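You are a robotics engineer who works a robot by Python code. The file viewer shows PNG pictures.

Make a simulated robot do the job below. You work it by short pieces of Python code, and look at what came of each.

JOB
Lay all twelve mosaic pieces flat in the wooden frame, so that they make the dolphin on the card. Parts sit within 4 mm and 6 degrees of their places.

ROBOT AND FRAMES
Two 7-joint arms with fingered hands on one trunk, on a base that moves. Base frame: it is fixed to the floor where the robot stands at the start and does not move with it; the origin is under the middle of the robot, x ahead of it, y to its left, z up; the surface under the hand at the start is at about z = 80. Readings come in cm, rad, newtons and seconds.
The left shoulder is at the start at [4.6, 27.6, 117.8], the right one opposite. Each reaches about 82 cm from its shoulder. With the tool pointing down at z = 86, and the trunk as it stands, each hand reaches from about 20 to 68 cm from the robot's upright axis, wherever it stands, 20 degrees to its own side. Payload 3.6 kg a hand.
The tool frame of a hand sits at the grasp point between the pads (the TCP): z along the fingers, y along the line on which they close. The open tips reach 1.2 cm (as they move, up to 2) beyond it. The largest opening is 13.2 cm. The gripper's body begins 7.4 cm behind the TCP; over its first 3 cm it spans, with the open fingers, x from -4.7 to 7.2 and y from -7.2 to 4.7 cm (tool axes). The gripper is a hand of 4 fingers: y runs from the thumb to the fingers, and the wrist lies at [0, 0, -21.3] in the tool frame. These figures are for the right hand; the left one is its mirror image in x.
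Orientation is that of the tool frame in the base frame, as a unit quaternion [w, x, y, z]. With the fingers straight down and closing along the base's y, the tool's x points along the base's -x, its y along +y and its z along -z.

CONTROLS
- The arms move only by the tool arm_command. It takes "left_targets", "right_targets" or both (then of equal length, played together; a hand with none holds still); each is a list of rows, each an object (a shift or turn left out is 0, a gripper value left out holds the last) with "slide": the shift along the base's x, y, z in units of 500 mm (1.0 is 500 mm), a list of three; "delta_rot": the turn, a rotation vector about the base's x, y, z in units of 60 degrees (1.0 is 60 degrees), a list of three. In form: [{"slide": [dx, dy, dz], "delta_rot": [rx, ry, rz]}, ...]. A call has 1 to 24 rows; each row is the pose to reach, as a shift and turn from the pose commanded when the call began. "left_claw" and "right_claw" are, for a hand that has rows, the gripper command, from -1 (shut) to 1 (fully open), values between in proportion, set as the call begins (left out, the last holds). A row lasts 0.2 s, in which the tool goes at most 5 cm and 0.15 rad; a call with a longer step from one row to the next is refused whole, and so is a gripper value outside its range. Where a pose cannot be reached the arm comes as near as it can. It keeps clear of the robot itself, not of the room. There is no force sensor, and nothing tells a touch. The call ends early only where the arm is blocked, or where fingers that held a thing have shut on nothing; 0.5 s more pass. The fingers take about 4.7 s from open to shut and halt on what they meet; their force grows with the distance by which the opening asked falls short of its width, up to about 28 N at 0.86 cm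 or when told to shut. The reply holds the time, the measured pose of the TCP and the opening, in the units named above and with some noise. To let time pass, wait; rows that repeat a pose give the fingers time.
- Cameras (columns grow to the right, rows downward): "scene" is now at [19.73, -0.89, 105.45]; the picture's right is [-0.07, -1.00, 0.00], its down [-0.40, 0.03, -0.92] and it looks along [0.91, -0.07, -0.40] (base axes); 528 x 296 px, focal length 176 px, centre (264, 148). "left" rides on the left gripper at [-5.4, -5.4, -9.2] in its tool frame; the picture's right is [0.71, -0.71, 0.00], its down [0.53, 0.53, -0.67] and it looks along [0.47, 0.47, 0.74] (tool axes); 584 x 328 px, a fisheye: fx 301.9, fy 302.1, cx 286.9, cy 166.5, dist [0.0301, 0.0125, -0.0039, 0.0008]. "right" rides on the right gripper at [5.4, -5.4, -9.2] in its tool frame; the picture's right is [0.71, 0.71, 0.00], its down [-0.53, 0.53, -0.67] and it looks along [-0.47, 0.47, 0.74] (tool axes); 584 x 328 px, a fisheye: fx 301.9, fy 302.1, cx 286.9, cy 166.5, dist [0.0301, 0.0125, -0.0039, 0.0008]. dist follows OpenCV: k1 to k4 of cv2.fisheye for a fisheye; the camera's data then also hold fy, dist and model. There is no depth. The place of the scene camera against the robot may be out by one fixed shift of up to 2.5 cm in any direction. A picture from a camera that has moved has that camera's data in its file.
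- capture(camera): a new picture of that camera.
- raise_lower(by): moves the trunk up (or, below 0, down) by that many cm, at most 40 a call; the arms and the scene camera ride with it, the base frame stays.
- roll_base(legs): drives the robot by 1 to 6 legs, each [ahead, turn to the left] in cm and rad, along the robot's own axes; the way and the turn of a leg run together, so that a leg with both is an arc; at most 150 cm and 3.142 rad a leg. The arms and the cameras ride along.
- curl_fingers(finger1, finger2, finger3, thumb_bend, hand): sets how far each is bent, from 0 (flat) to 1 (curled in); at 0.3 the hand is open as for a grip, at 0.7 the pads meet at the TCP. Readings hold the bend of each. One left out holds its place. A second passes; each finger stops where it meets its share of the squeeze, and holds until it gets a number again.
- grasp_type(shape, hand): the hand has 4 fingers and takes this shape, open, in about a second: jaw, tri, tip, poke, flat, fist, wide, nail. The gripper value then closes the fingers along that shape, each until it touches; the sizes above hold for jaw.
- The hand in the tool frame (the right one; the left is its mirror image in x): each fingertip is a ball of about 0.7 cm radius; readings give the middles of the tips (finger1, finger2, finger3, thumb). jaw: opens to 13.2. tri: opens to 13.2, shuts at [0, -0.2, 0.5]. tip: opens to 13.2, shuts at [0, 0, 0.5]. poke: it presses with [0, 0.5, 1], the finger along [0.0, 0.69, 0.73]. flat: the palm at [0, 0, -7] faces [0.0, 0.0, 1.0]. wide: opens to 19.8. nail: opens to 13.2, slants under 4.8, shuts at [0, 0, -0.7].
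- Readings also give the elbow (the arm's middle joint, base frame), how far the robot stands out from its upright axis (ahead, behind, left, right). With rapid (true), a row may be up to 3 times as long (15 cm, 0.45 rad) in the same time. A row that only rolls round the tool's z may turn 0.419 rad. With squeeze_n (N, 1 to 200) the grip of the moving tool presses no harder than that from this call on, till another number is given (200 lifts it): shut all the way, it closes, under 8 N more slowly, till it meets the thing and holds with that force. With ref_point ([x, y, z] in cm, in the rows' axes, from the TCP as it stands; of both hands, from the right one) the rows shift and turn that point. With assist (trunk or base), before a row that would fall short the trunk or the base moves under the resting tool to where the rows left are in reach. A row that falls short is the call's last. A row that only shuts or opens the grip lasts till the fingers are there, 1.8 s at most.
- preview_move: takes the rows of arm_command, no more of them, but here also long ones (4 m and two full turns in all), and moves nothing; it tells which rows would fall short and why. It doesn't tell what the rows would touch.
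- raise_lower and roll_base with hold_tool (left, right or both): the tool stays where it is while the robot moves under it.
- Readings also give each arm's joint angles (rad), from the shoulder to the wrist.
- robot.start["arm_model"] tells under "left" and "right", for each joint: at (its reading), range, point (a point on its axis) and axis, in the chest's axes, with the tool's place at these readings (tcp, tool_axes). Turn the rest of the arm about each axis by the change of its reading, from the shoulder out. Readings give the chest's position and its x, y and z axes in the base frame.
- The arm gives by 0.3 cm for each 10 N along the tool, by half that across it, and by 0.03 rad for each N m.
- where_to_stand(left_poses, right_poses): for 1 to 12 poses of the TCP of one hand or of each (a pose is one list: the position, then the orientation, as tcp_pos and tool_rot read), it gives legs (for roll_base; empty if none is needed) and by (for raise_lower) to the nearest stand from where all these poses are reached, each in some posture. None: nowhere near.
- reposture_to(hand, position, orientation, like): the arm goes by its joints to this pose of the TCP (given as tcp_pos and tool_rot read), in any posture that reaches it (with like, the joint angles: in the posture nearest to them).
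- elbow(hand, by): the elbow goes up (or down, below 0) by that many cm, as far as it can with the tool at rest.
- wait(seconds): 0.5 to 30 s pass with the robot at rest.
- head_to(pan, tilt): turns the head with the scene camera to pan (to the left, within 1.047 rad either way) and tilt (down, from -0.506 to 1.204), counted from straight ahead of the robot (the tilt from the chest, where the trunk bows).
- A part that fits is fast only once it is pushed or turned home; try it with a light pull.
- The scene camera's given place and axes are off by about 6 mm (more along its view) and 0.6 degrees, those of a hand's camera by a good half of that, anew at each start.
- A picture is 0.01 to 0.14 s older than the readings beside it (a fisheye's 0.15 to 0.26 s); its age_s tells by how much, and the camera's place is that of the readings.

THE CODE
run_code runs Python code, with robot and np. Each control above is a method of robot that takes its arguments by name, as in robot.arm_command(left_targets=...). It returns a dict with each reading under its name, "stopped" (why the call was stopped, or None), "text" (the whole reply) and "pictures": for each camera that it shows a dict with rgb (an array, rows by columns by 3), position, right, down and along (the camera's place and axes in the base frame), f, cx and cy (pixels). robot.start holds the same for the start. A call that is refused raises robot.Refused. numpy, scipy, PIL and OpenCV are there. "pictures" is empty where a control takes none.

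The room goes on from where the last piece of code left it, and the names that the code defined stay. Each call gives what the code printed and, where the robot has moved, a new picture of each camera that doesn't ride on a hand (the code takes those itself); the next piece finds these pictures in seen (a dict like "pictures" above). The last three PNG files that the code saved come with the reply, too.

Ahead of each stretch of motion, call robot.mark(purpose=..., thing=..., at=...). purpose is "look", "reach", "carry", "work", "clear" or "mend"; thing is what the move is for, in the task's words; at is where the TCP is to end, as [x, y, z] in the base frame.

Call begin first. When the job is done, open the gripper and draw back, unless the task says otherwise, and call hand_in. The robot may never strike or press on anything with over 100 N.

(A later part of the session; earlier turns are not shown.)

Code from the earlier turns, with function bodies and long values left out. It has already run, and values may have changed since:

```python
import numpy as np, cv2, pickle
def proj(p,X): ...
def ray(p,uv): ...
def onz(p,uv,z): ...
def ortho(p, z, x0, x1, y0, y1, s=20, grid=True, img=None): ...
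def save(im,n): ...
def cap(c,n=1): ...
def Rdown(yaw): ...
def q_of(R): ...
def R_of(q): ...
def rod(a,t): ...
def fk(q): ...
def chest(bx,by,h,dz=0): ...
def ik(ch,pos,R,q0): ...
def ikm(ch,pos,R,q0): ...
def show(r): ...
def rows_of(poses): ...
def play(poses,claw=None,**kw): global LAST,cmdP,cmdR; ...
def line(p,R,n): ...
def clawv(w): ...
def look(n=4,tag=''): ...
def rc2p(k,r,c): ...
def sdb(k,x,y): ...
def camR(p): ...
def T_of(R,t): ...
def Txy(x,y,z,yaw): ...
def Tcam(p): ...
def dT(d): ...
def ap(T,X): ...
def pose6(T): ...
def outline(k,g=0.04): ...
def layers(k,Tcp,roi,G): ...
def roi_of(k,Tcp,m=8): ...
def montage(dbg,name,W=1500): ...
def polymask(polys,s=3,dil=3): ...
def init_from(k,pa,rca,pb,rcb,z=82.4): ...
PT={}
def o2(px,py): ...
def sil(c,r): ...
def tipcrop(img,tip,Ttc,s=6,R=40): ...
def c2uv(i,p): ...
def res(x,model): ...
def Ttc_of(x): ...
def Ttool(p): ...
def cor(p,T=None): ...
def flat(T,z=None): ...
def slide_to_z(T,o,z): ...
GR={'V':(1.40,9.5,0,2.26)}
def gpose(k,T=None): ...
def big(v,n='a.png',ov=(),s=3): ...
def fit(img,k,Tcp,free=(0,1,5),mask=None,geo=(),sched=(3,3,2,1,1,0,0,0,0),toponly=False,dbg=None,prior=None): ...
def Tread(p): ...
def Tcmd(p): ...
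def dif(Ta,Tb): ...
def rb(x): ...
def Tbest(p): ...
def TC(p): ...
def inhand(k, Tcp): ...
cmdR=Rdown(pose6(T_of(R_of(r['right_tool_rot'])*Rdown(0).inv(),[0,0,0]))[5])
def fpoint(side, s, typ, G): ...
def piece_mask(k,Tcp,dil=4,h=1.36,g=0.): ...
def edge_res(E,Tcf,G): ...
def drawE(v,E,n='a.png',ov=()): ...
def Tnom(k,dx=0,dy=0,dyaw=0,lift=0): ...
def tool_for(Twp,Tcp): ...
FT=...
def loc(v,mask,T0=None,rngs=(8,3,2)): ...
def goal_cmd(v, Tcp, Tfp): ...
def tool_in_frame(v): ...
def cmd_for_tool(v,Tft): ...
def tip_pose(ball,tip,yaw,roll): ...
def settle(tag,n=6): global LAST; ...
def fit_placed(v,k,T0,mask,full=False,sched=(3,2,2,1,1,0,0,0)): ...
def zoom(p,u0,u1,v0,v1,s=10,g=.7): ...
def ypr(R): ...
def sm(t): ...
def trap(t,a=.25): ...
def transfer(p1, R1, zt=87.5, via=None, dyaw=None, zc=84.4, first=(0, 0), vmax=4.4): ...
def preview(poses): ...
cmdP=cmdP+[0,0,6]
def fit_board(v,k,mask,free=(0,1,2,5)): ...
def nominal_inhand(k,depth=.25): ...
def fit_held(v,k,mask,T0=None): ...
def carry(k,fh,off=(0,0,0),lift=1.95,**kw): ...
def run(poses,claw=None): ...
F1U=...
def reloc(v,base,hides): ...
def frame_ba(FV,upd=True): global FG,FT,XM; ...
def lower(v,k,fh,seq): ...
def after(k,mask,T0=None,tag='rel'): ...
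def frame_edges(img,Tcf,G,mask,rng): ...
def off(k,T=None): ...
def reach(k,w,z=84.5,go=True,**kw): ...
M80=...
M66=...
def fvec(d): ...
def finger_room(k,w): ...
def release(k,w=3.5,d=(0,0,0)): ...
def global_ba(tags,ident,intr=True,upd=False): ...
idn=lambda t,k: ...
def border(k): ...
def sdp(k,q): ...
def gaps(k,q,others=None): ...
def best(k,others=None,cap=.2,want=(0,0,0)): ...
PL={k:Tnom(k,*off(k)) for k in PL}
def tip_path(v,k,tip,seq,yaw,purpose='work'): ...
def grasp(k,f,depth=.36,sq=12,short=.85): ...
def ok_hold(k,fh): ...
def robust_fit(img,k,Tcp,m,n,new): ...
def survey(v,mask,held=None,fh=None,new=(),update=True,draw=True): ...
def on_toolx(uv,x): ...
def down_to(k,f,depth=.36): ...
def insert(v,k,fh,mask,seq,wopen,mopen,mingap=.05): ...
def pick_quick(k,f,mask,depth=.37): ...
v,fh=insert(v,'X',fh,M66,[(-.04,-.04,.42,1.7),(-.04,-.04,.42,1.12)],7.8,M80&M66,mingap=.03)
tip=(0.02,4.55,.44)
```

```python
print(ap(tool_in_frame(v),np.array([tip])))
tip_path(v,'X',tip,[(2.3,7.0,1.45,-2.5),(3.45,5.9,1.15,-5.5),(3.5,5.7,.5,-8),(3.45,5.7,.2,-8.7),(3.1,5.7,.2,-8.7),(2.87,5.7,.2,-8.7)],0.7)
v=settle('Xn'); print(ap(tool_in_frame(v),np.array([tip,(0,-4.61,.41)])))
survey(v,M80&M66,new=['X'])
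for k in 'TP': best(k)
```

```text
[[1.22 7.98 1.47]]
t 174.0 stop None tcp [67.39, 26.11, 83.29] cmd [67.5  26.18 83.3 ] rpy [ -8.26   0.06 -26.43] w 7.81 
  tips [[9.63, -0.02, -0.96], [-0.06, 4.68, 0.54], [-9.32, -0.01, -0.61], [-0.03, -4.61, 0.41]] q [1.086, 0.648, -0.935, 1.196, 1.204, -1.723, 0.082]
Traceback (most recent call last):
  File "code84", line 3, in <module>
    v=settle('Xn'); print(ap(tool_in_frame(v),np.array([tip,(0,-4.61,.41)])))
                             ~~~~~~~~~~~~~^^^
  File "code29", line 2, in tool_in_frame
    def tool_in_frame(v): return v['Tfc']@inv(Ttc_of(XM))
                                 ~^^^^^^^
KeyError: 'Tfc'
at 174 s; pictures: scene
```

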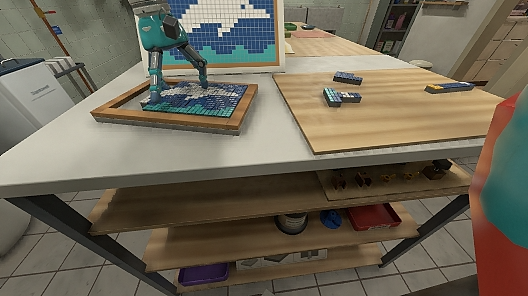

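```python
survey(v,M80&M66,new=['X'])
print(ap(tool_in_frame(v),np.array([(-.06,4.68,.54),(0,-4.61,.41)])))
for k in 'TP': best(k)
```

```text
loc d [-0.04 -0.08 -0.09] [-0.14 -0.01  0.04] 00:17/-0.1 01:14/0.2 02:46/-0.0 10:4/-0.1 11:2/0.4 12:3/-0.0
joint d [ 0.01 -0.    0.  ] [-0.08 -0.02  0.  ] edge rms 0.20
  V was [ 0.12 -0.08  0.02] now [ 0.12 -0.07  0.02] | alone [ 0.16 -0.1  -0.04 -0.06  0.03 -0.05] rms 3.91 n 4202 res 0.07
  Z was [ 0.02 -0.08  0.43] now [ 0.02 -0.07  0.6 ] | alone [ 0.02 -0.08  0.   -0.06  0.03  0.73] rms 4.56 n 3929 res 0.06
  N was [-0.04 -0.03  0.57] now [-0.05 -0.01  0.76] | alone [-0.07  0.02 -0.12 -0.06  0.03  0.79] rms 11.16 n 3206 res 0.24
  Y was [ 0.09 -0.03 -0.02] now [ 0.09 -0.07 -0.02] | alone [ 0.07 -0.08  0.04 -0.01  0.72  0.06] rms 4.7 n 8528 res 0.13
  L was [0.06 0.06 0.9 ] now [0.06 0.03 0.82] | alone [ 0.07  0.03 -0.02 -0.25 -0.31  0.69] rms 5.05 n 6518 res 0.09
  F was [ 0.02 -0.19  0.72] now [ 0.01 -0.18  0.66] | alone [ 0.01 -0.17 -0.03  0.12 -0.35  0.6 ] rms 6.95 n 12517 res 0.07
  X was [ 0.09 -0.06 -0.52] now [-0.05 -0.1   1.49] | alone [-0.05 -0.1   0.02 -0.37  0.32  1.5 ] rms 6.94 n 12830 res 0.11
[[ 2.91  5.87  0.09]
 [ 2.95 -3.3   1.58]]
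T best [-0.03 -0.   -0.12] {'rim': 0.07, 'W': 0.07, 'X': 0.22}
P best [-0.04  0.04  0.08] {'rim': 0.14, 'Y': 0.18, 'W': 0.21, 'X': 0.14}
at 174 s; pictures: a.png
```

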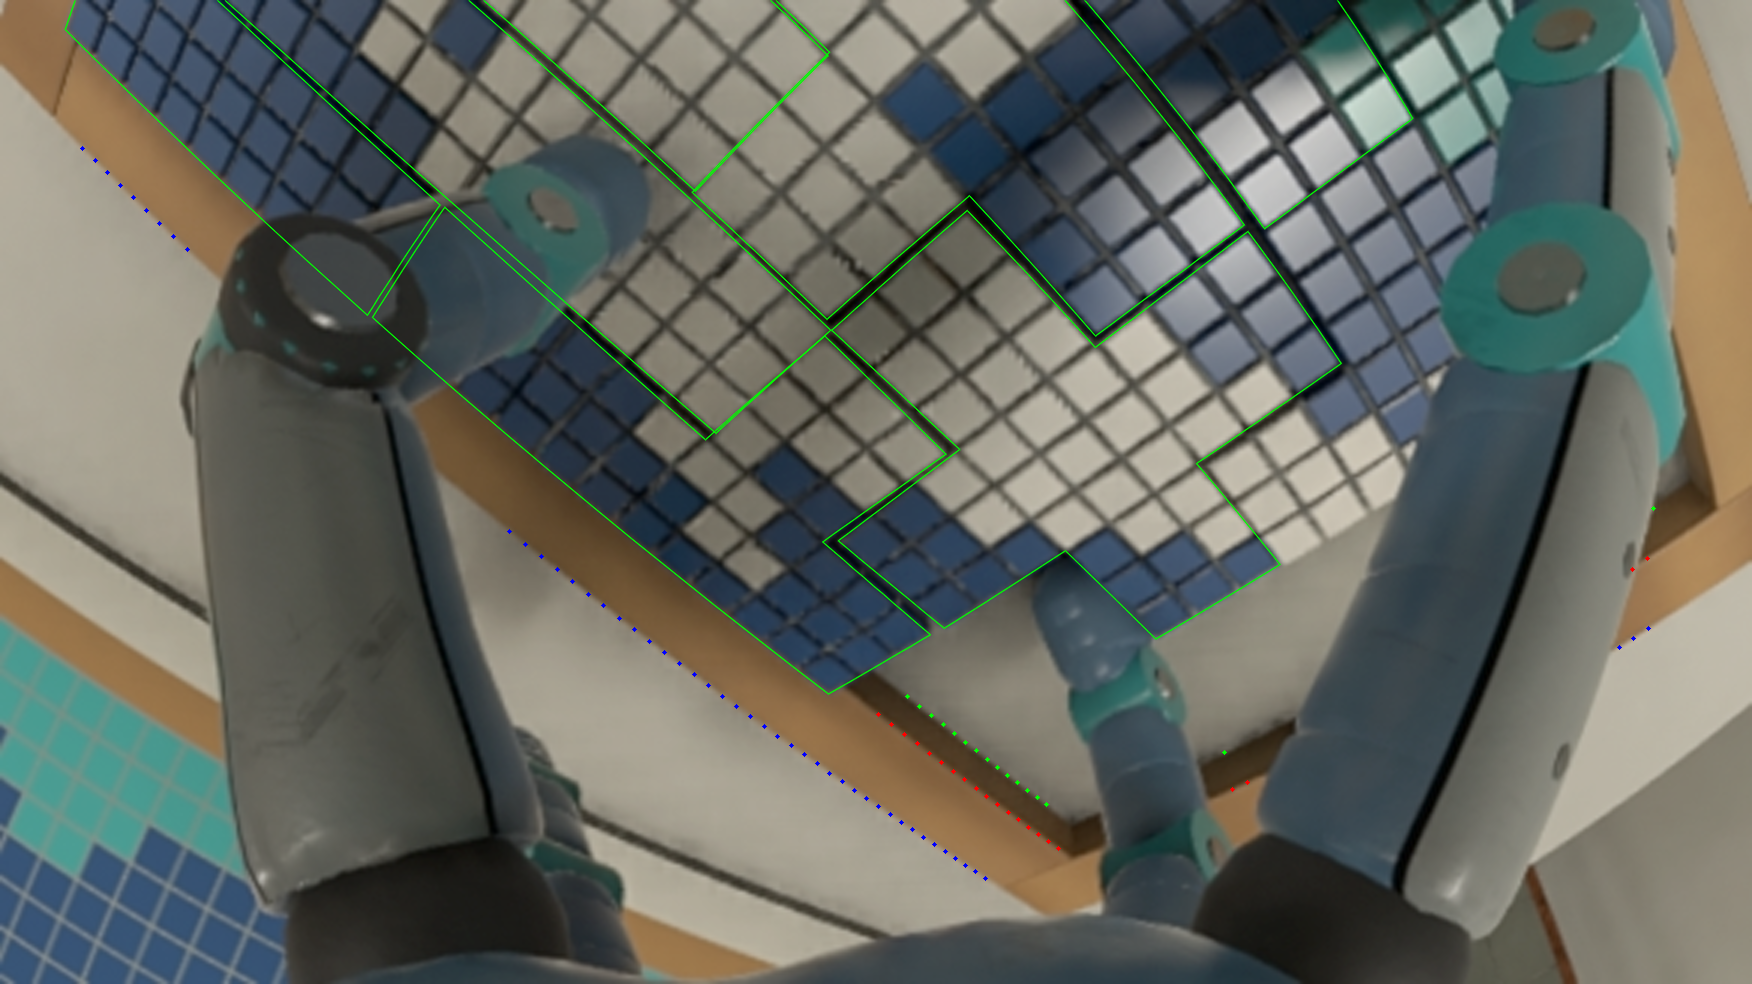

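```python
GR['T']=(4.5,1.5,90,7.08); GR['I']=(2.5,.5,0,2.28); GR['P']=(1.3,2.0,0,4.68)
finger_room('T',8.0); finger_room('P',5.7); finger_room('I',3.5)
for k in 'TIP': print(k,gpose(k))
reach('T',8.0,zt=86.5,zc=84.8,first=fvec([.3,.2,0])[:2],go=False)
```

```text
T {'f2': (4.25, 'I'), 'th': (4.25, 'I'), 'f3': (1.98, 'P'), 'f1': (4.25, 'I')}
P {'f2': (4.25, 'I'), 'th': (4.25, 'I'), 'f3': (4.25, 'I'), 'f1': (4.25, 'I')}
I {'f2': (4.25, 'P'), 'th': (4.25, 'P'), 'f3': (4.25, 'P'), 'f1': (4.25, 'P')}
T (array([54.34, -6.81, 82.  ]), np.float64(-27.334568728295096))
I (array([ 51.45, -35.34,  82.  ]), np.float64(83.57830950583485))
P (array([ 65.05, -15.49,  82.  ]), np.float64(44.84451100910461))
[54.34 -6.81 82.  ] -27.334568728295096
14 rows; preview: every row is in reach
right fingertips at the last pose, as now bent (base frame): [[45.7, -2.4, 83.4], [56.4, -2.7, 81.9], [62.5, -11.1, 82.9], [52.2, -10.9, 81.9]]
at 174 s; pictures: scene
```

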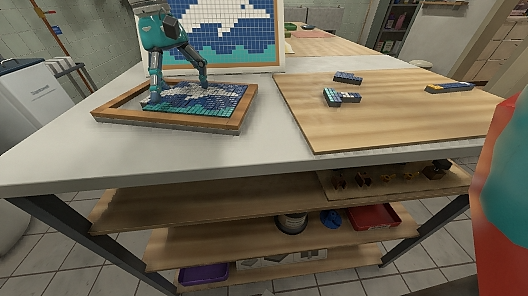

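```python
v=reach('T',8.0,zt=86.5,zc=84.8,first=fvec([.3,.2,0])[:2])
f=fit_board(v,'T',M80); big(v,ov=[(ap(f['T'],outline('T')),(255,0,0))])
```

```text
[54.34 -6.81 82.  ] -27.334568728295096
14 rows; preview: every row is in reach
right fingertips at the last pose, as now bent (base frame): [[45.7, -2.4, 83.4], [56.4, -2.7, 81.9], [62.5, -11.1, 82.9], [52.2, -10.9, 81.9]]
t 178.0 stop None tcp [54.27, -6.82, 84.63] cmd [54.34 -6.81 84.5 ] rpy [ -0.03   0.11 -27.07] w 7.95 
  tips [[9.63, -0.02, -0.96], [-0.08, 4.72, 0.47], [-9.32, -0.01, -0.61], [-0.03, -4.61, 0.41]] q [0.065, 1.925, -0.621, 2.253, 1.501, -0.899, 0.035]
elbow [41.97, -25.95, 124.23]
T moved [ 0.41  0.28  0.01 -0.   -0.    5.78] inhand [ 0.33  0.47 -2.52  0.15  0.01  5.6 ] rms 5.2 n 14847
at 179 s; pictures: scene, a.png
```

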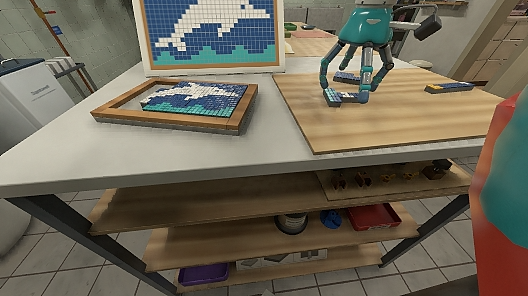

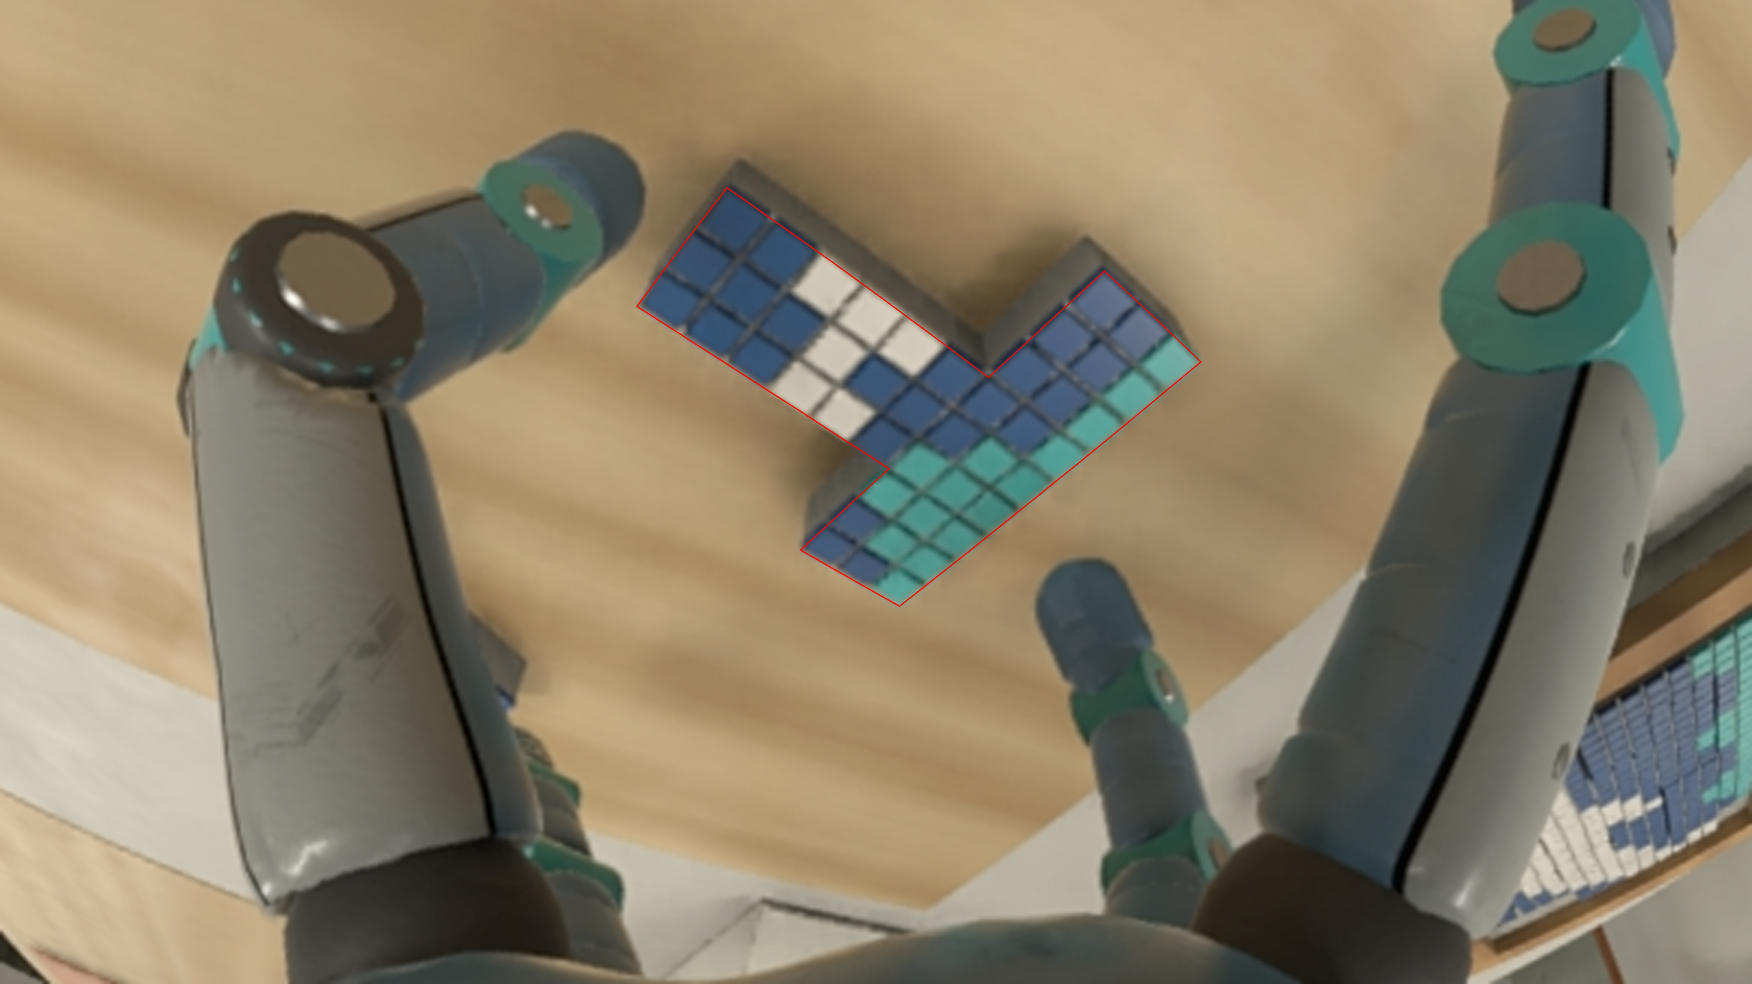

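```python
fh=pick_quick('T',f,M66)
if ok_hold('T',fh):
    carry('T',fh,off=(-.05,.05,0),zt=86.5)
    v=settle('Tover'); fh=fit_held(v,'T',M66,fh['T']); survey(v,M66,'T',fh); best('T')
else: print('check hold')
```

```text
t 179.4 stop None tcp [54.85, -6.77, 82.42] cmd [54.81 -6.63 82.35] rpy [  0.04  -0.23 -21.56] w 7.95 
  tips [[9.63, -0.02, -0.96], [-0.08, 4.72, 0.47], [-9.32, -0.01, -0.61], [-0.03, -4.61, 0.41]] q [0.066, 1.824, -0.63, 2.213, 1.415, -0.948, -0.04]
t 182.1 stop None tcp [54.71, -6.78, 84.71] cmd [54.81 -6.63 84.55] rpy [  0.04  -0.23 -21.68] w 6.56 
  tips [[7.53, 0.03, 0.41], [0.02, 4.05, 0.5], [-8.11, 0.0, 0.15], [-0.01, -3.95, 0.48]] q [0.073, 1.909, -0.613, 2.243, 1.494, -0.923, -0.058]
T held [-0.06  0.12 -0.37  0.12 -0.25 -0.02] 5.5 12764
13 rows; preview: every row is in reach
right fingertips at the last pose, as now bent (base frame): [[61.5, 28.7, 84.4], [61.4, 37.3, 84.3], [68.6, 42.7, 84.6], [68.4, 33.7, 84.3]]
t 185.1 stop None tcp [65.07, 35.56, 84.83] cmd [65.04 35.49 84.72] rpy [ 0.47  0.11 62.77] w 6.56 
  tips [[7.53, 0.03, 0.41], [0.02, 4.05, 0.5], [-8.11, 0.0, 0.15], [-0.01, -3.95, 0.48]] q [1.196, 0.513, -1.005, 1.134, 1.227, -1.587, -1.363]
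T held [-0.06  0.11 -0.36 -0.06 -0.11 -0.16] 6.73 12782
loc d [-0.12 -0.08 -0.03] [-0.09 -0.1  -0.07] 00:2/0.0 01:1/0.2 10:20/0.0 11:11/0.1 12:21/-0.1 22:11/0.0
joint d [-0.16 -0.07  0.01] [-0.01 -0.04 -0.01] edge rms 0.16
  N was [-0.04 -0.02  0.61] now [-0.04 -0.03  0.38] | alone [-0.05 -0.03  0.   -0.12 -0.    0.33] rms 3.87 n 1593 res 0.09
  W was [-0.07 -0.06 -0.15] now [-0.07 -0.07 -0.16] | alone [-0.07 -0.07 -0.    0.59  0.02 -0.27] rms 5.54 n 11688 res 0.08
  X was [-0.05 -0.1   1.49] now [-0.04 -0.12  1.31] | alone [-0.05 -0.12  0.01 -0.12  0.    1.23] rms 4.39 n 4270 res 0.07
HELD off [ 0.14  0.12  1.93 -0.21  0.03 -0.23]
T best [-0.03 -0.01 -0.15] {'rim': 0.07, 'W': 0.07, 'X': 0.21}
at 186 s; pictures: scene, b.png, a.png
```

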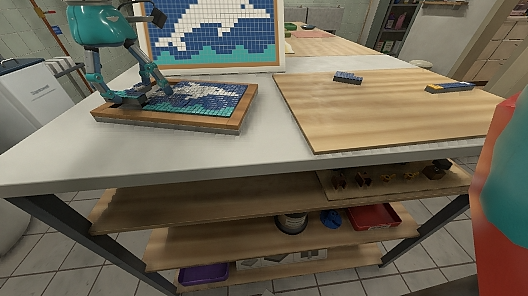

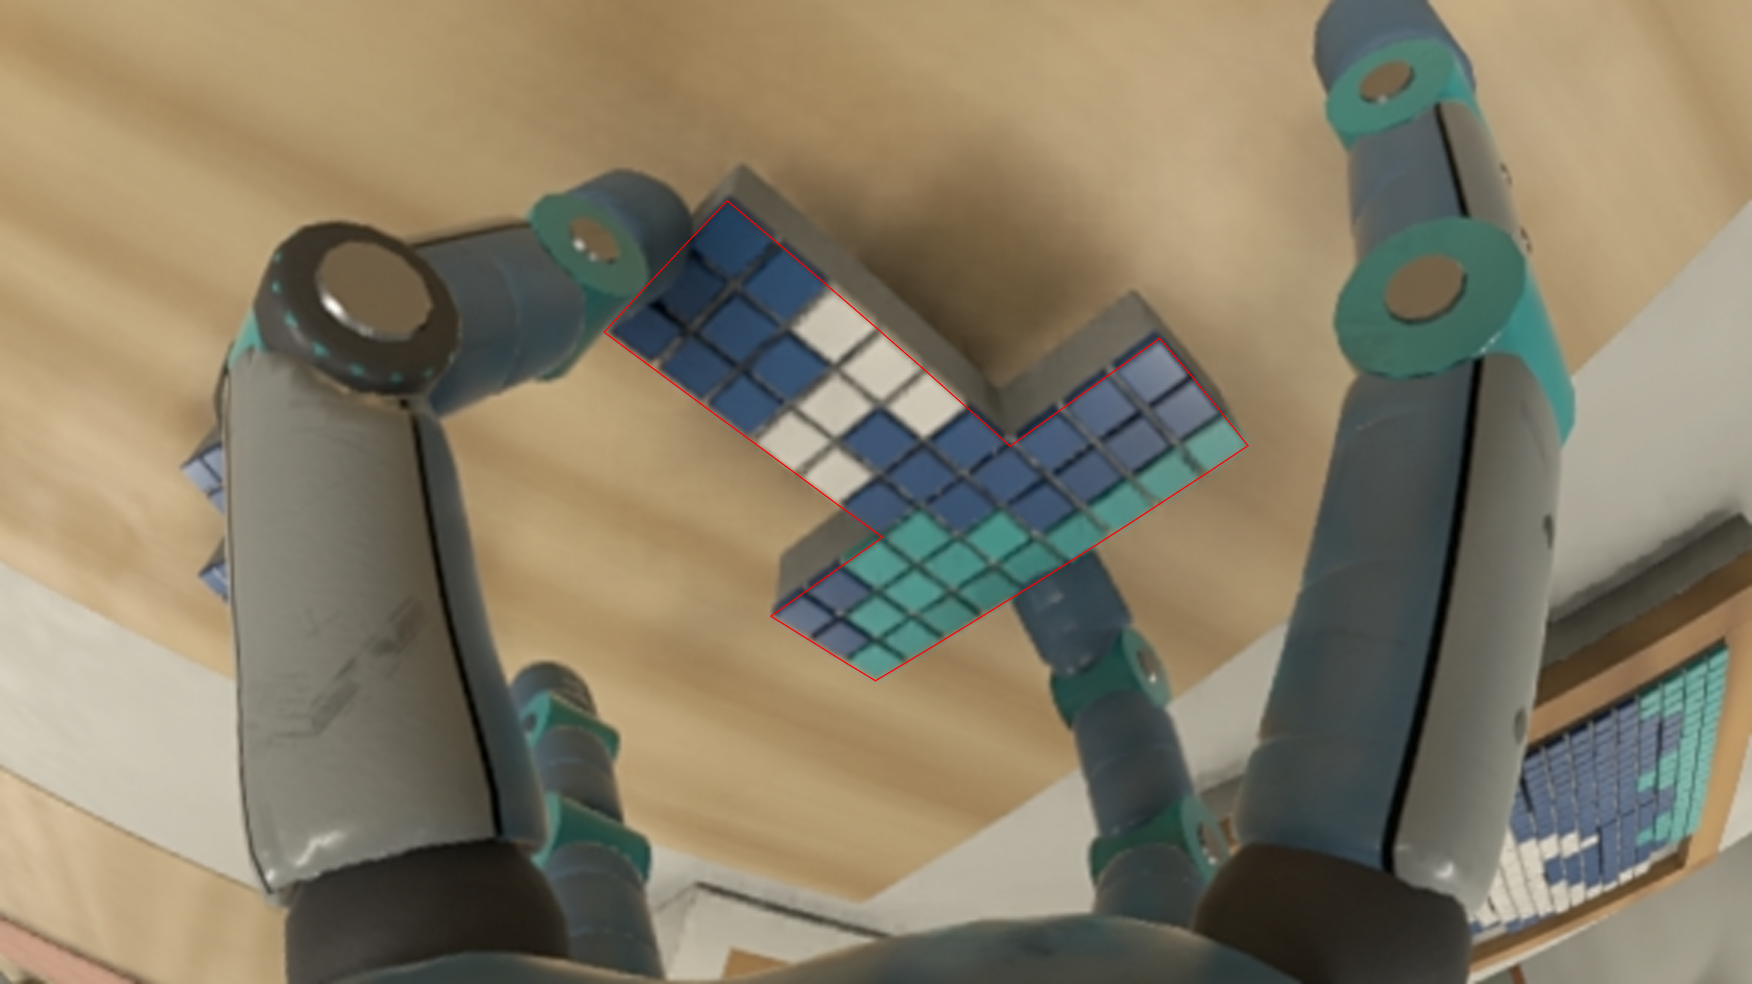

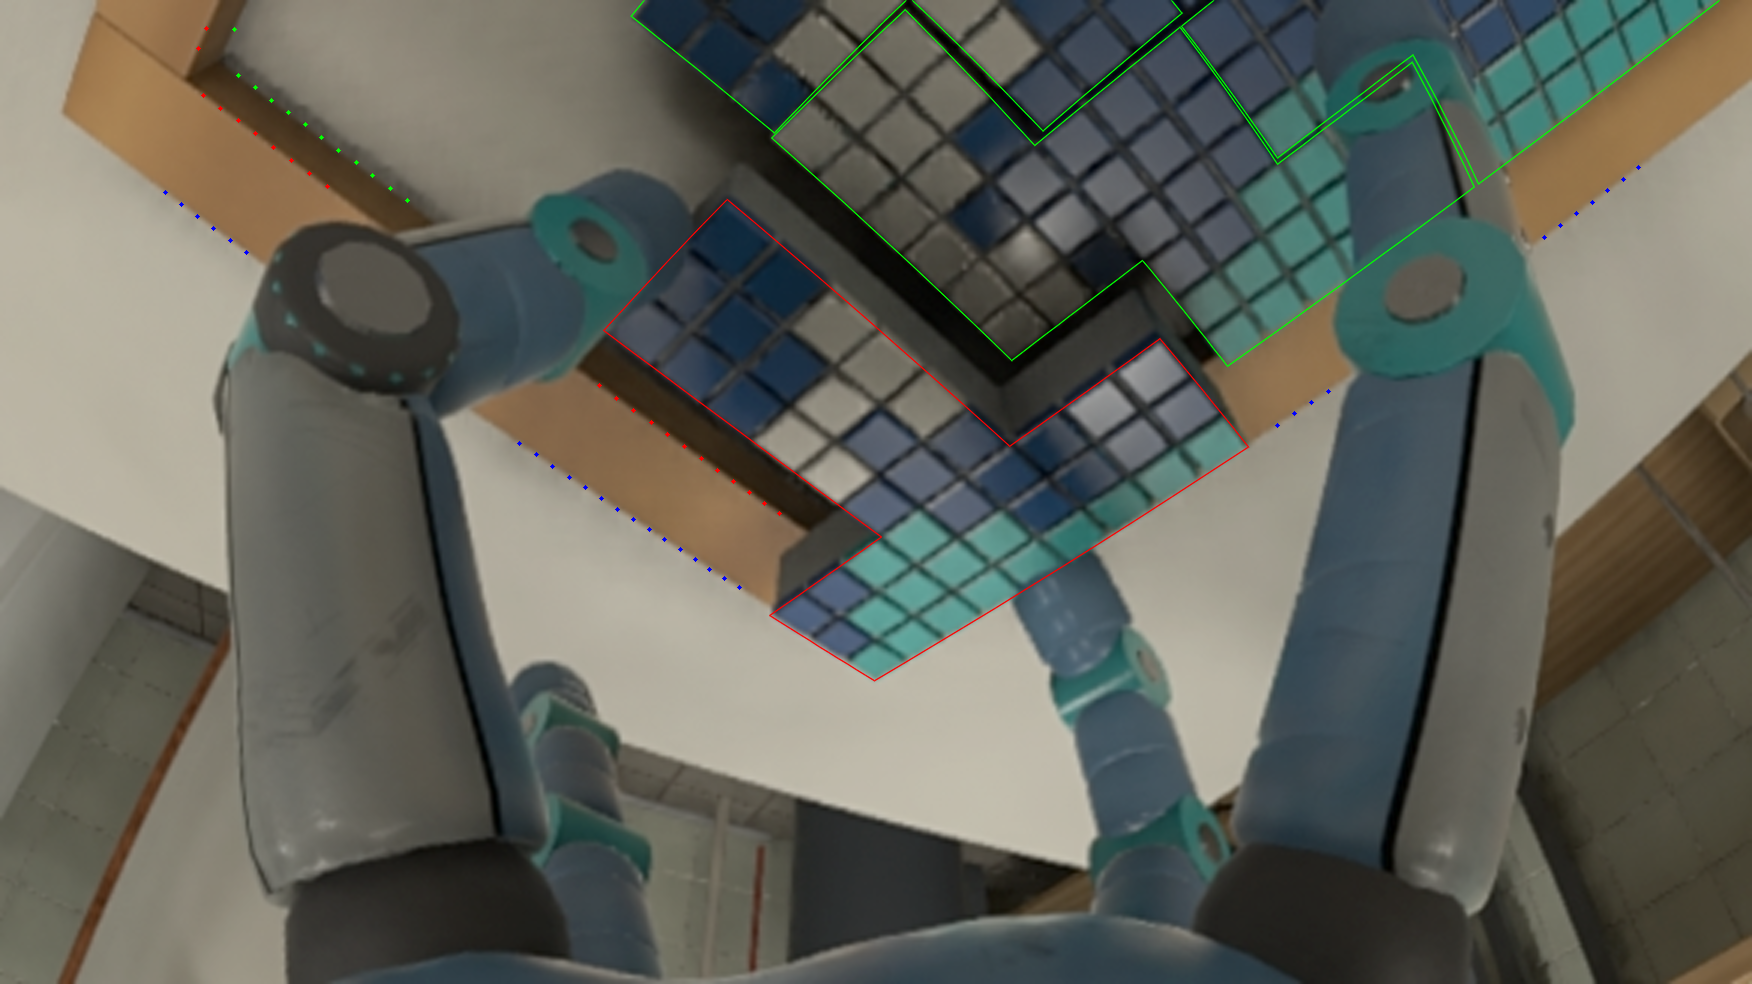

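```python
lower(v,'T',fh,[(-.09,.05,-.2,1.75),(-.09,.03,-.2,1.3),(-.05,0,-.2,1.12)])
v=settle('Tlow'); fh=fit_held(v,'T',M66&F1U,fh['T']); survey(v,M66,'T',fh); best('T')
d=dif(v['Tfc']@fh['T'],Tnom('T')); print(gaps('T',d[[0,1,5]]))
```

```text
t 186.6 stop None tcp [64.74, 35.44, 83.98] cmd [64.82 35.46 83.91] rpy [ 0.12  0.2  62.83] w 6.56 
  tips [[7.53, 0.03, 0.41], [0.02, 4.05, 0.5], [-8.11, 0.0, 0.15], [-0.01, -3.95, 0.48]] q [1.182, 0.51, -1.014, 1.143, 1.215, -1.574, -1.354]
T held [-0.06  0.11 -0.36 -0.04 -0.07 -0.18] 6.52 12780
loc d [-0.14 -0.11 -0.05] [-0.06 -0.1  -0.01] 00:3/0.0 01:2/0.1 10:19/-0.0 11:18/0.1 12:22/-0.1 22:10/0.0
joint d [-0.17 -0.09 -0.02] [ 0.03 -0.07  0.05] edge rms 0.15
  N was [-0.04 -0.03  0.58] now [-0.04 -0.04  0.48] | alone [-0.05 -0.04 -0.   -0.11 -0.02  0.48] rms 4.13 n 1980 res 0.05
  W was [-0.07 -0.06 -0.16] now [-0.08 -0.07 -0.21] | alone [-0.09 -0.07 -0.02  0.29  0.31 -0.21] rms 6.7 n 11607 res 0.08
  X was [-0.05 -0.1   1.43] now [-0.04 -0.12  1.49] | alone [-0.04 -0.13  0.    0.81  0.09  1.38] rms 3.62 n 5648 res 0.10
HELD off [-0.02 -0.02  1.07 -0.16  0.06 -0.32]
T best [-0.03  0.   -0.17] {'rim': 0.07, 'W': 0.07, 'X': 0.23}
{'rim': 0.06400389749922386, 'V': 9.853948358233028, 'U': 12.126239343098801, 'Z': 7.386298866824575, 'N': 2.505649854918694, 'Y': 4.896887911371622, 'L': 7.2017811311362205, 'F': 2.7054223474810675, 'W': 0.06415219622952724, 'X': 0.19331002450988682}
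at 187 s; pictures: scene, a.png
```

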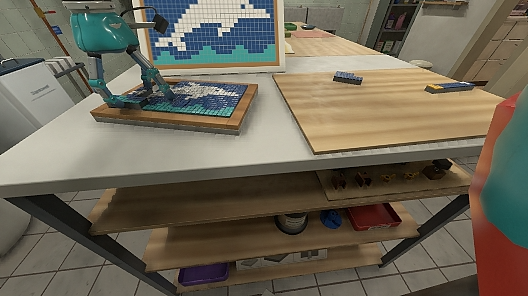

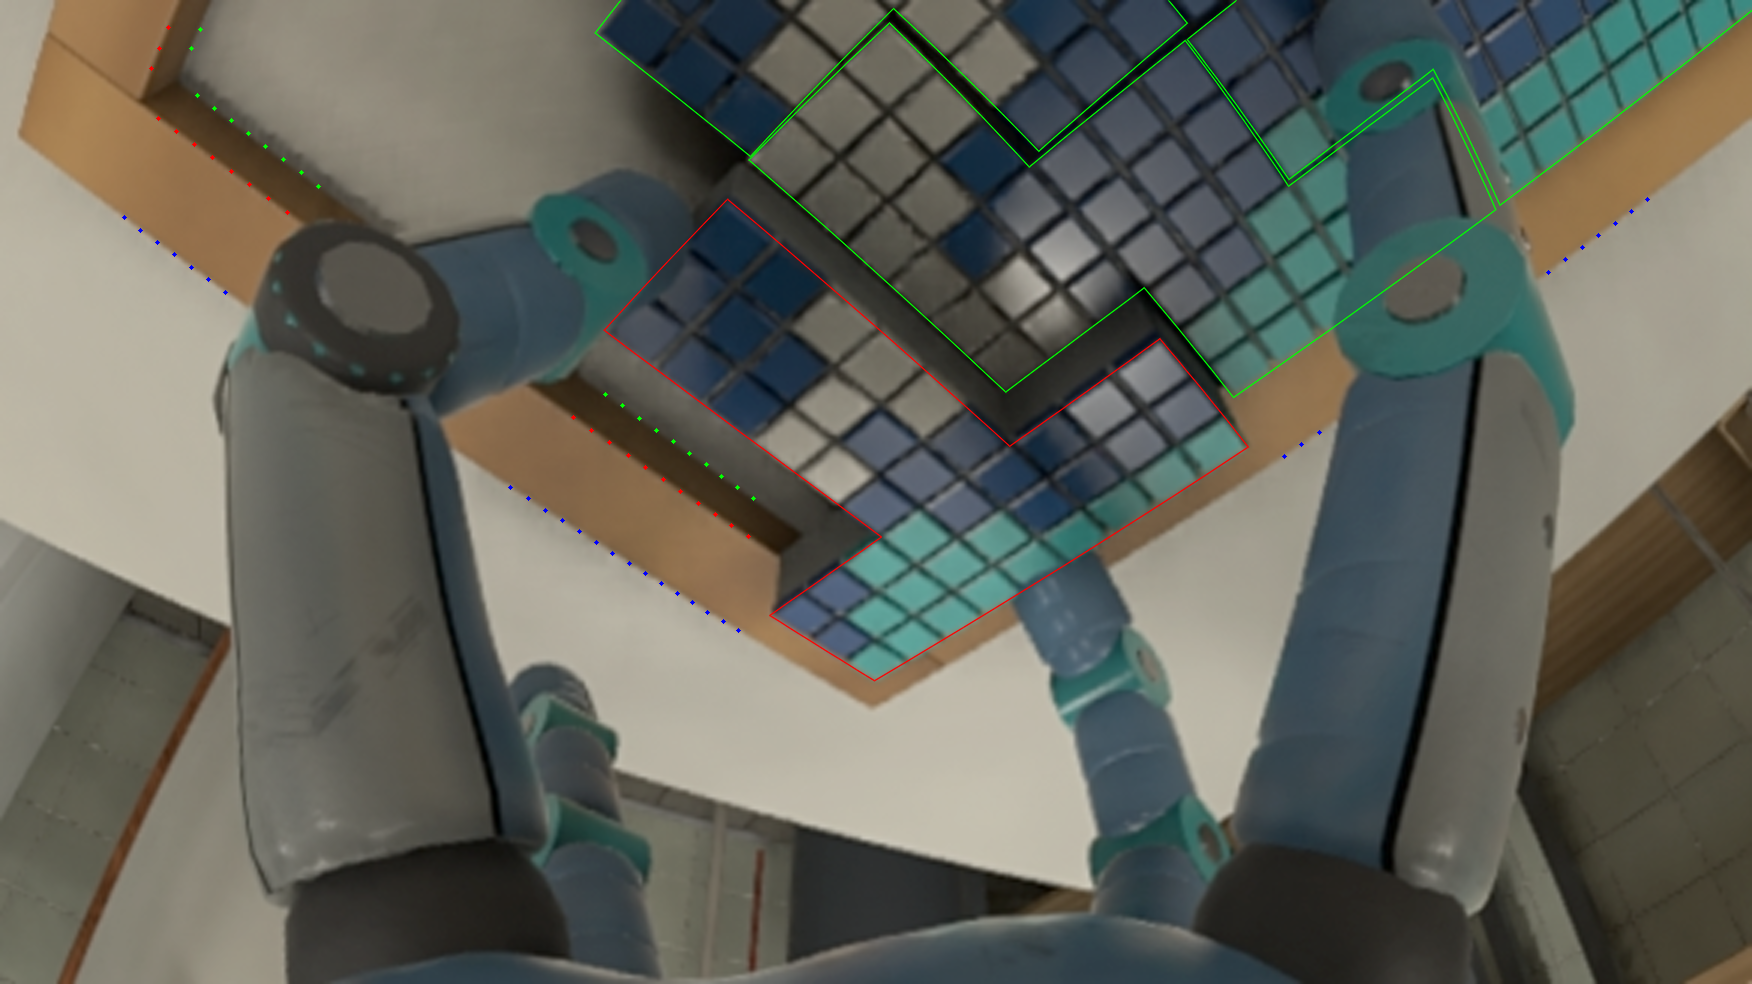

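```python
v,fh=insert(v,'T',fh,M66,[(-.02,-.03,-.3,.8)],7.8,M80&M66,mingap=.02)
if 'T' in PL:
    print(off('T'))
    for k in 'IP': best(k)
```

```text
t 188.3 stop None tcp [64.68, 35.37, 83.64] cmd [64.81 35.46 83.64] rpy [ 0.14 -0.22 62.93] w 6.57 
  tips [[7.53, 0.03, 0.41], [0.02, 4.05, 0.5], [-8.11, 0.0, 0.15], [-0.01, -3.95, 0.48]] q [1.173, 0.517, -1.012, 1.155, 1.21, -1.566, -1.351]
T held [-0.06  0.1  -0.36 -0.08 -0.02 -0.15] 6.68 12783
loc d [-0.07 -0.14 -0.09] [-0.23 -0.14  0.03] 00:3/0.0 01:3/0.1 10:19/-0.1 11:19/0.2 12:25/-0.1 22:9/0.0
joint d [-0.1  -0.1  -0.05] [-0.07 -0.12  0.08] edge rms 0.19
  N was [-0.04 -0.03  0.56] now [-0.04 -0.04  0.43] | alone [-0.05 -0.04 -0.   -0.14 -0.08  0.43] rms 4.34 n 2244 res 0.06
  W was [-0.07 -0.07 -0.18] now [-0.08 -0.07 -0.23] | alone [-0.08 -0.07 -0.    0.01  0.17 -0.21] rms 7.85 n 11216 res 0.03
  X was [-0.04 -0.11  1.45] now [-0.04 -0.11  1.53] | alone [-0.04 -0.12  0.06 -0.58 -0.92  1.5 ] rms 4.18 n 6233 res 0.11
HELD off [-0.08 -0.13  0.87  0.22  0.16 -0.3 ]
{'rim': 0.0, 'W': 0.02, 'X': 0.09}
NOT released
at 189 s; pictures: scene, a.png
```

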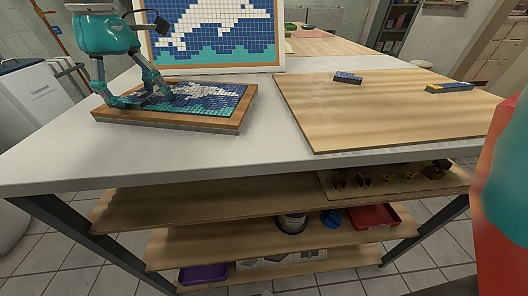

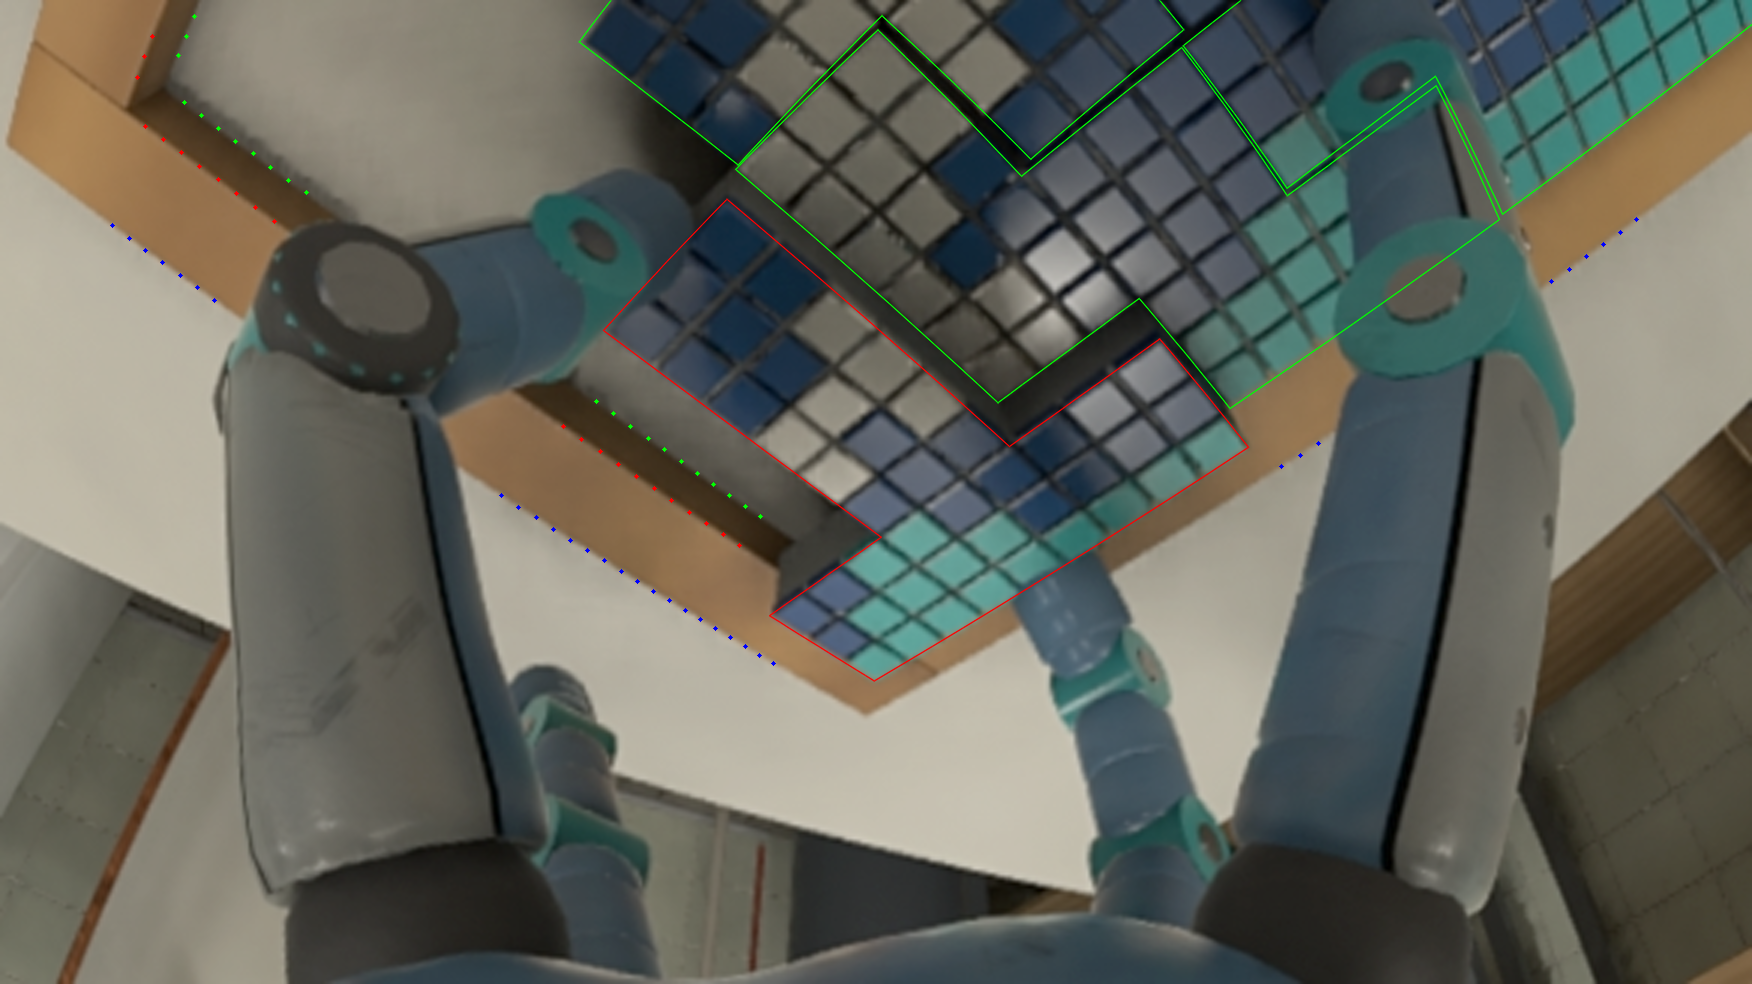

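```python
d=dif(v['Tfc']@fh['T'],Tnom('T'))
release('T',7.8); v=settle('Trel'); PL['T']=Tnom('T',*d[[0,1,5]]); survey(v,M80&M66,new=['T'])
print(off('T'))
for k in 'IP': best(k)
```

```text
t 190.1 stop None tcp [64.67, 35.4, 83.68] cmd [64.81 35.46 83.64] rpy [ 0.14 -0.22 62.93] w 7.73 
  tips [[9.28, -0.02, -0.71], [0.06, 4.47, 0.56], [-8.97, 0.03, -0.31], [-0.02, -4.58, 0.42]] q [1.173, 0.515, -1.012, 1.155, 1.211, -1.567, -1.351]
loc d [-0.08 -0.12 -0.09] [-0.21 -0.13  0.03] 00:3/0.0 01:2/0.0 10:17/-0.0 11:17/0.2 12:23/-0.1 22:19/0.0
joint d [-0.1  -0.1  -0.07] [-0.14 -0.09  0.06] edge rms 0.16
  N was [-0.04 -0.03  0.54] now [-0.04 -0.05  0.47] | alone [-0.04 -0.05  0.01 -0.09 -0.01  0.47] rms 4.77 n 2226 res 0.07
  W was [-0.08 -0.07 -0.21] now [-0.08 -0.07 -0.26] | alone [-0.08 -0.07 -0.   -0.03  0.18 -0.23] rms 7.61 n 13236 res 0.03
  X was [-0.04 -0.11  1.48] now [-0.04 -0.12  1.57] | alone [-0.04 -0.13  0.02  0.68 -0.46  1.42] rms 4.85 n 6225 res 0.12
  T was [-0.08 -0.13 -0.3 ] now [-0.01 -0.05  0.05] | alone [-0.01 -0.05 -0.   -0.14 -0.22  0.02] rms 6.69 n 11701 res 0.08
[-0.01 -0.05  0.05]
I best [-0. -0.  0.] {'rim': 0.11, 'T': 0.11}
P best [-0.  0.  0.] {'rim': 0.11, 'Y': 0.14, 'W': 0.19, 'X': 0.12, 'T': 0.11}
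at 191 s; pictures: scene, a.png
```

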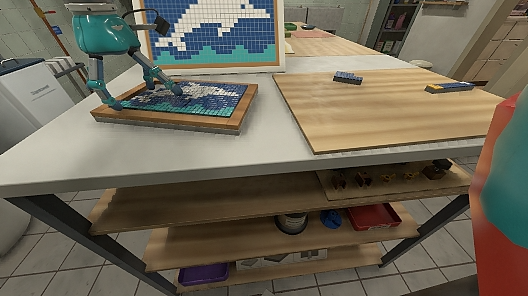

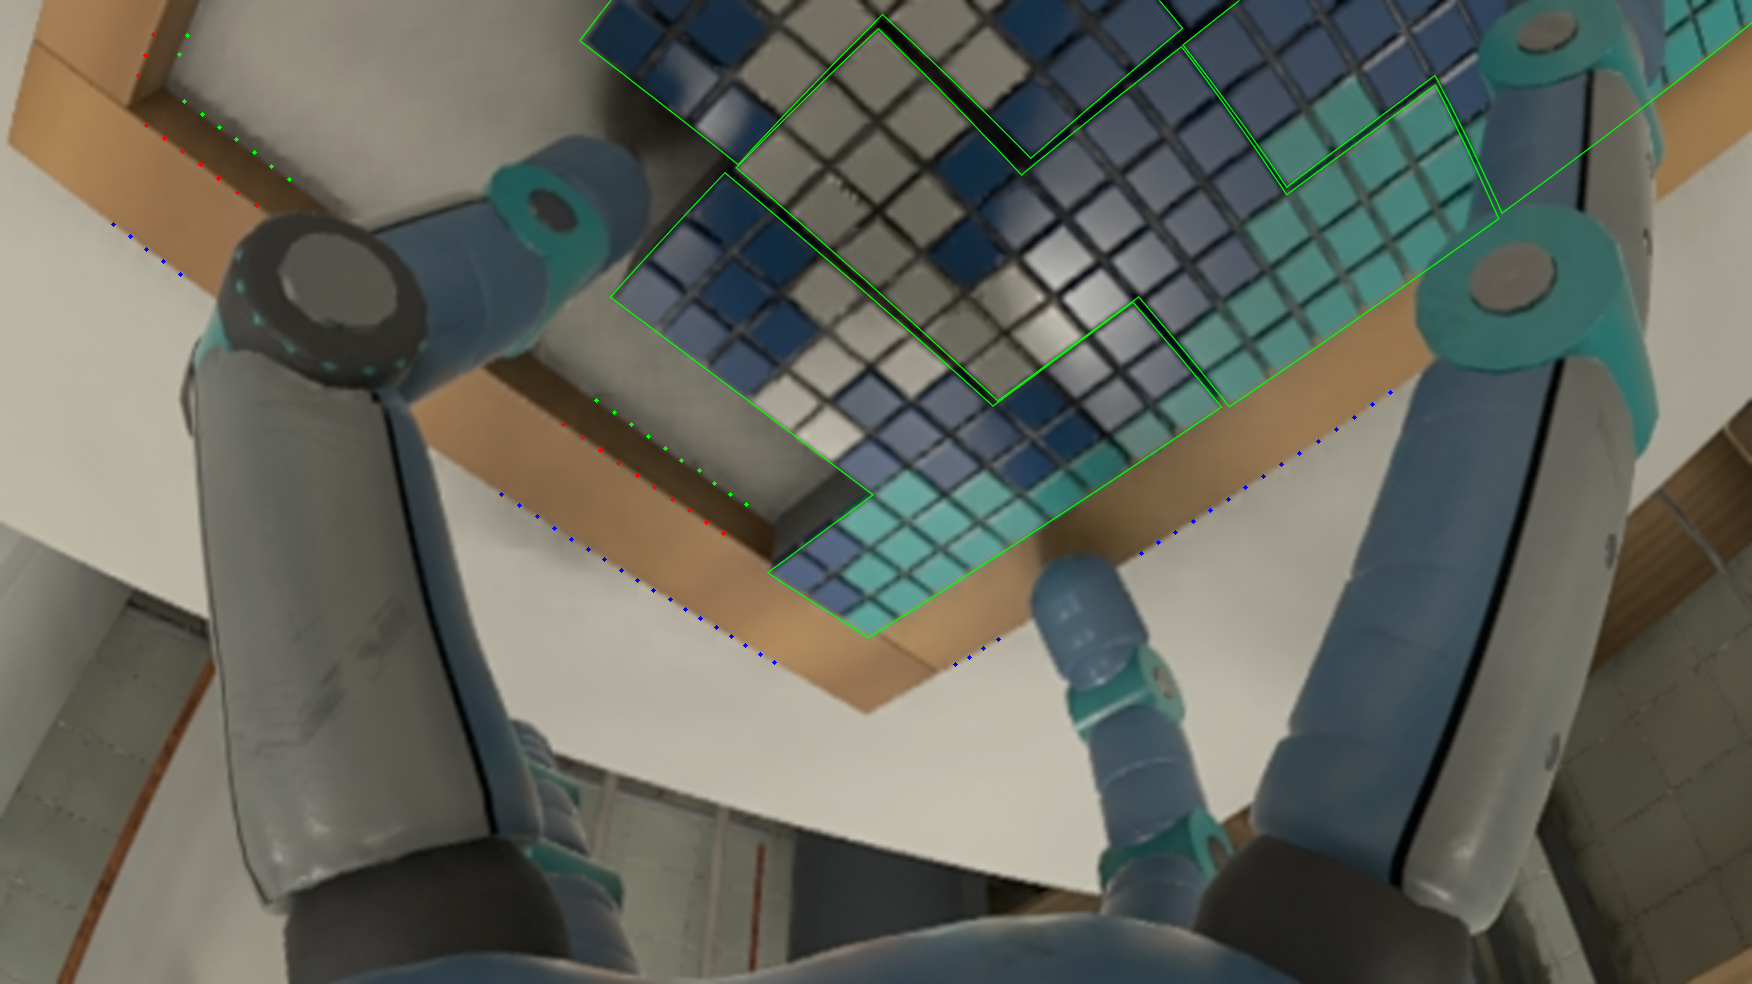

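```python
am=robot.start['arm_model']['right']
print(type(am), am.keys() if isinstance(am,dict) else len(am))
try:
    for j in am['joints']: print(j)
except Exception as e: print(am)
g,_=gpose('I'); pt=ap(FT,np.array([[1.2,10.8,1.6]]))[0]; print(pt)
def chain(y0,y1,ymid=None):
    ya=ypr(cmdR)[0]
    ps=[(cmdP+[0,0,2.5],cmdR)]
    for s in (.25,.5,.75,1): ps.append((np.r_[cmdP[:2]*(1-s)+g[:2]*s,86.5],Rdown(ya+(y0-ya)*s)))
    ps.append((np.r_[g[:2],82.35],Rdown(y0)))
    ps.append((np.r_[g[:2],85],Rdown(y0)))
    for s in (.25,.5,.75,1): ps.append((np.r_[g[:2]*(1-s)+pt[:2]*s,86],Rdown(y0+(y1-y0)*s)))
    ps.append((pt,Rdown(y1)))
    print(y0,y1); preview(ps)
chain(83.6,-27)
chain(88,-27)
chain(-6.4,-117)
```

```text
<class 'dict'> dict_keys(['at', 'range', 'point', 'axis', 'slides', 'tcp', 'tool_axes'])
{'at': [1.52367, 1.04318, -0.95906, 2.05565, 1.86715, -1.79577, -0.18204], 'range': [[-1.15192, 2.96706], [-0.40143, 2.56563], [-2.56563, 2.56563], [0.03491, 2.51327], [-2.86234, 2.86234], [-2.00713, 2.00713], [-3.00197, 3.00197]], 'point': [[1.89, -21.46, 0.15], [3.9, -27.69, 1.98], [10.78, -33.84, 3.55], [28.53, -46.03, 8.21], [32.79, -37.89, 11.21], [36.12, -19.11, 15.67], [36.27, -19.11, 10.17]], 'axis': [[-0.0003, -0.9553, 0.2955], [-0.0463, -0.2952, -0.9543], [0.7354, -0.6566, 0.1674], [-0.3503, -0.1569, 0.9234], [0.1704, 0.9587, 0.2275], [0.9832, -0.1809, 0.026], [0.0264, 0.0, -0.9997]], 'slides': [False, False, False, False, False, False, False], 'tcp': [36.69, -19.11, -5.62], 'tool_axes': [[-0.9997, -0.0002, -0.0264], [-0.0002, 1.0, 0.0], [0.0264, 0.0, -0.9997]]}
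[70.29 35.38 83.6 ]
83.6 -27
12 rows; preview: every row is in reach
right fingertips at the last pose, as now bent (base frame): [[61.7, 39.7, 84.6], [72.3, 39.4, 83.2], [78.4, 31.2, 84.2], [68.1, 31.3, 83.2]]
88 -27
12 rows; preview: right hand would fall short: row 5, 6, 7 (row 5: joint 2, 7 at its end (1 is at the shoulder); short by 3.2 cm and 0.017 rad; another posture of the arm reaches the last pose; with assist the robot looks for a place from which the rows are in reach)
right fingertips at the last pose, as now bent (base frame): [[61.7, 39.7, 84.6], [72.3, 39.4, 83.2], [78.4, 31.2, 84.2], [68.1, 31.3, 83.2]]
-6.4 -117
12 rows; preview: right hand would fall short: row 11, 12 (row 11: joint 7 at its end (1 is at the shoulder); short by 5.0 cm and 1.553 rad; another posture of the arm reaches the last pose; with assist the robot looks for a place from which the rows are in reach)
right fingertips at the last pose, as now bent (base frame): [[74.6, 43.9, 84.6], [74.2, 33.3, 83.2], [66.1, 27.2, 84.2], [66.1, 37.4, 83.2]]
at 191 s; pictures: scene
```

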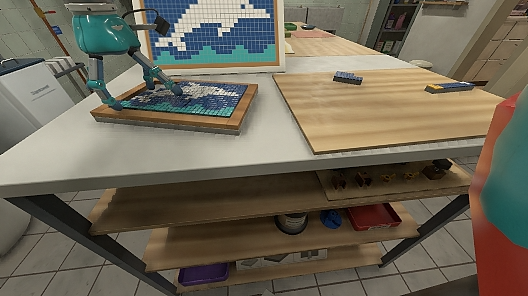

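```python
s=cap('scene',8)
S=8; x0,y0,x1,y1=320,60,490,110
im=cv2.resize(s['rgb'][y0:y1,x0:x1],None,fx=S,fy=S,interpolation=cv2.INTER_CUBIC)
for k in 'IP':
    uv=proj(s,ap(PT[k],outline(k))); cv2.polylines(im,[np.int32((uv-[x0,y0]+.5)*S)],True,(255,0,0),1,cv2.LINE_AA)
save(im,'a.png')
```

```text
at 191 s; pictures: a.png
```

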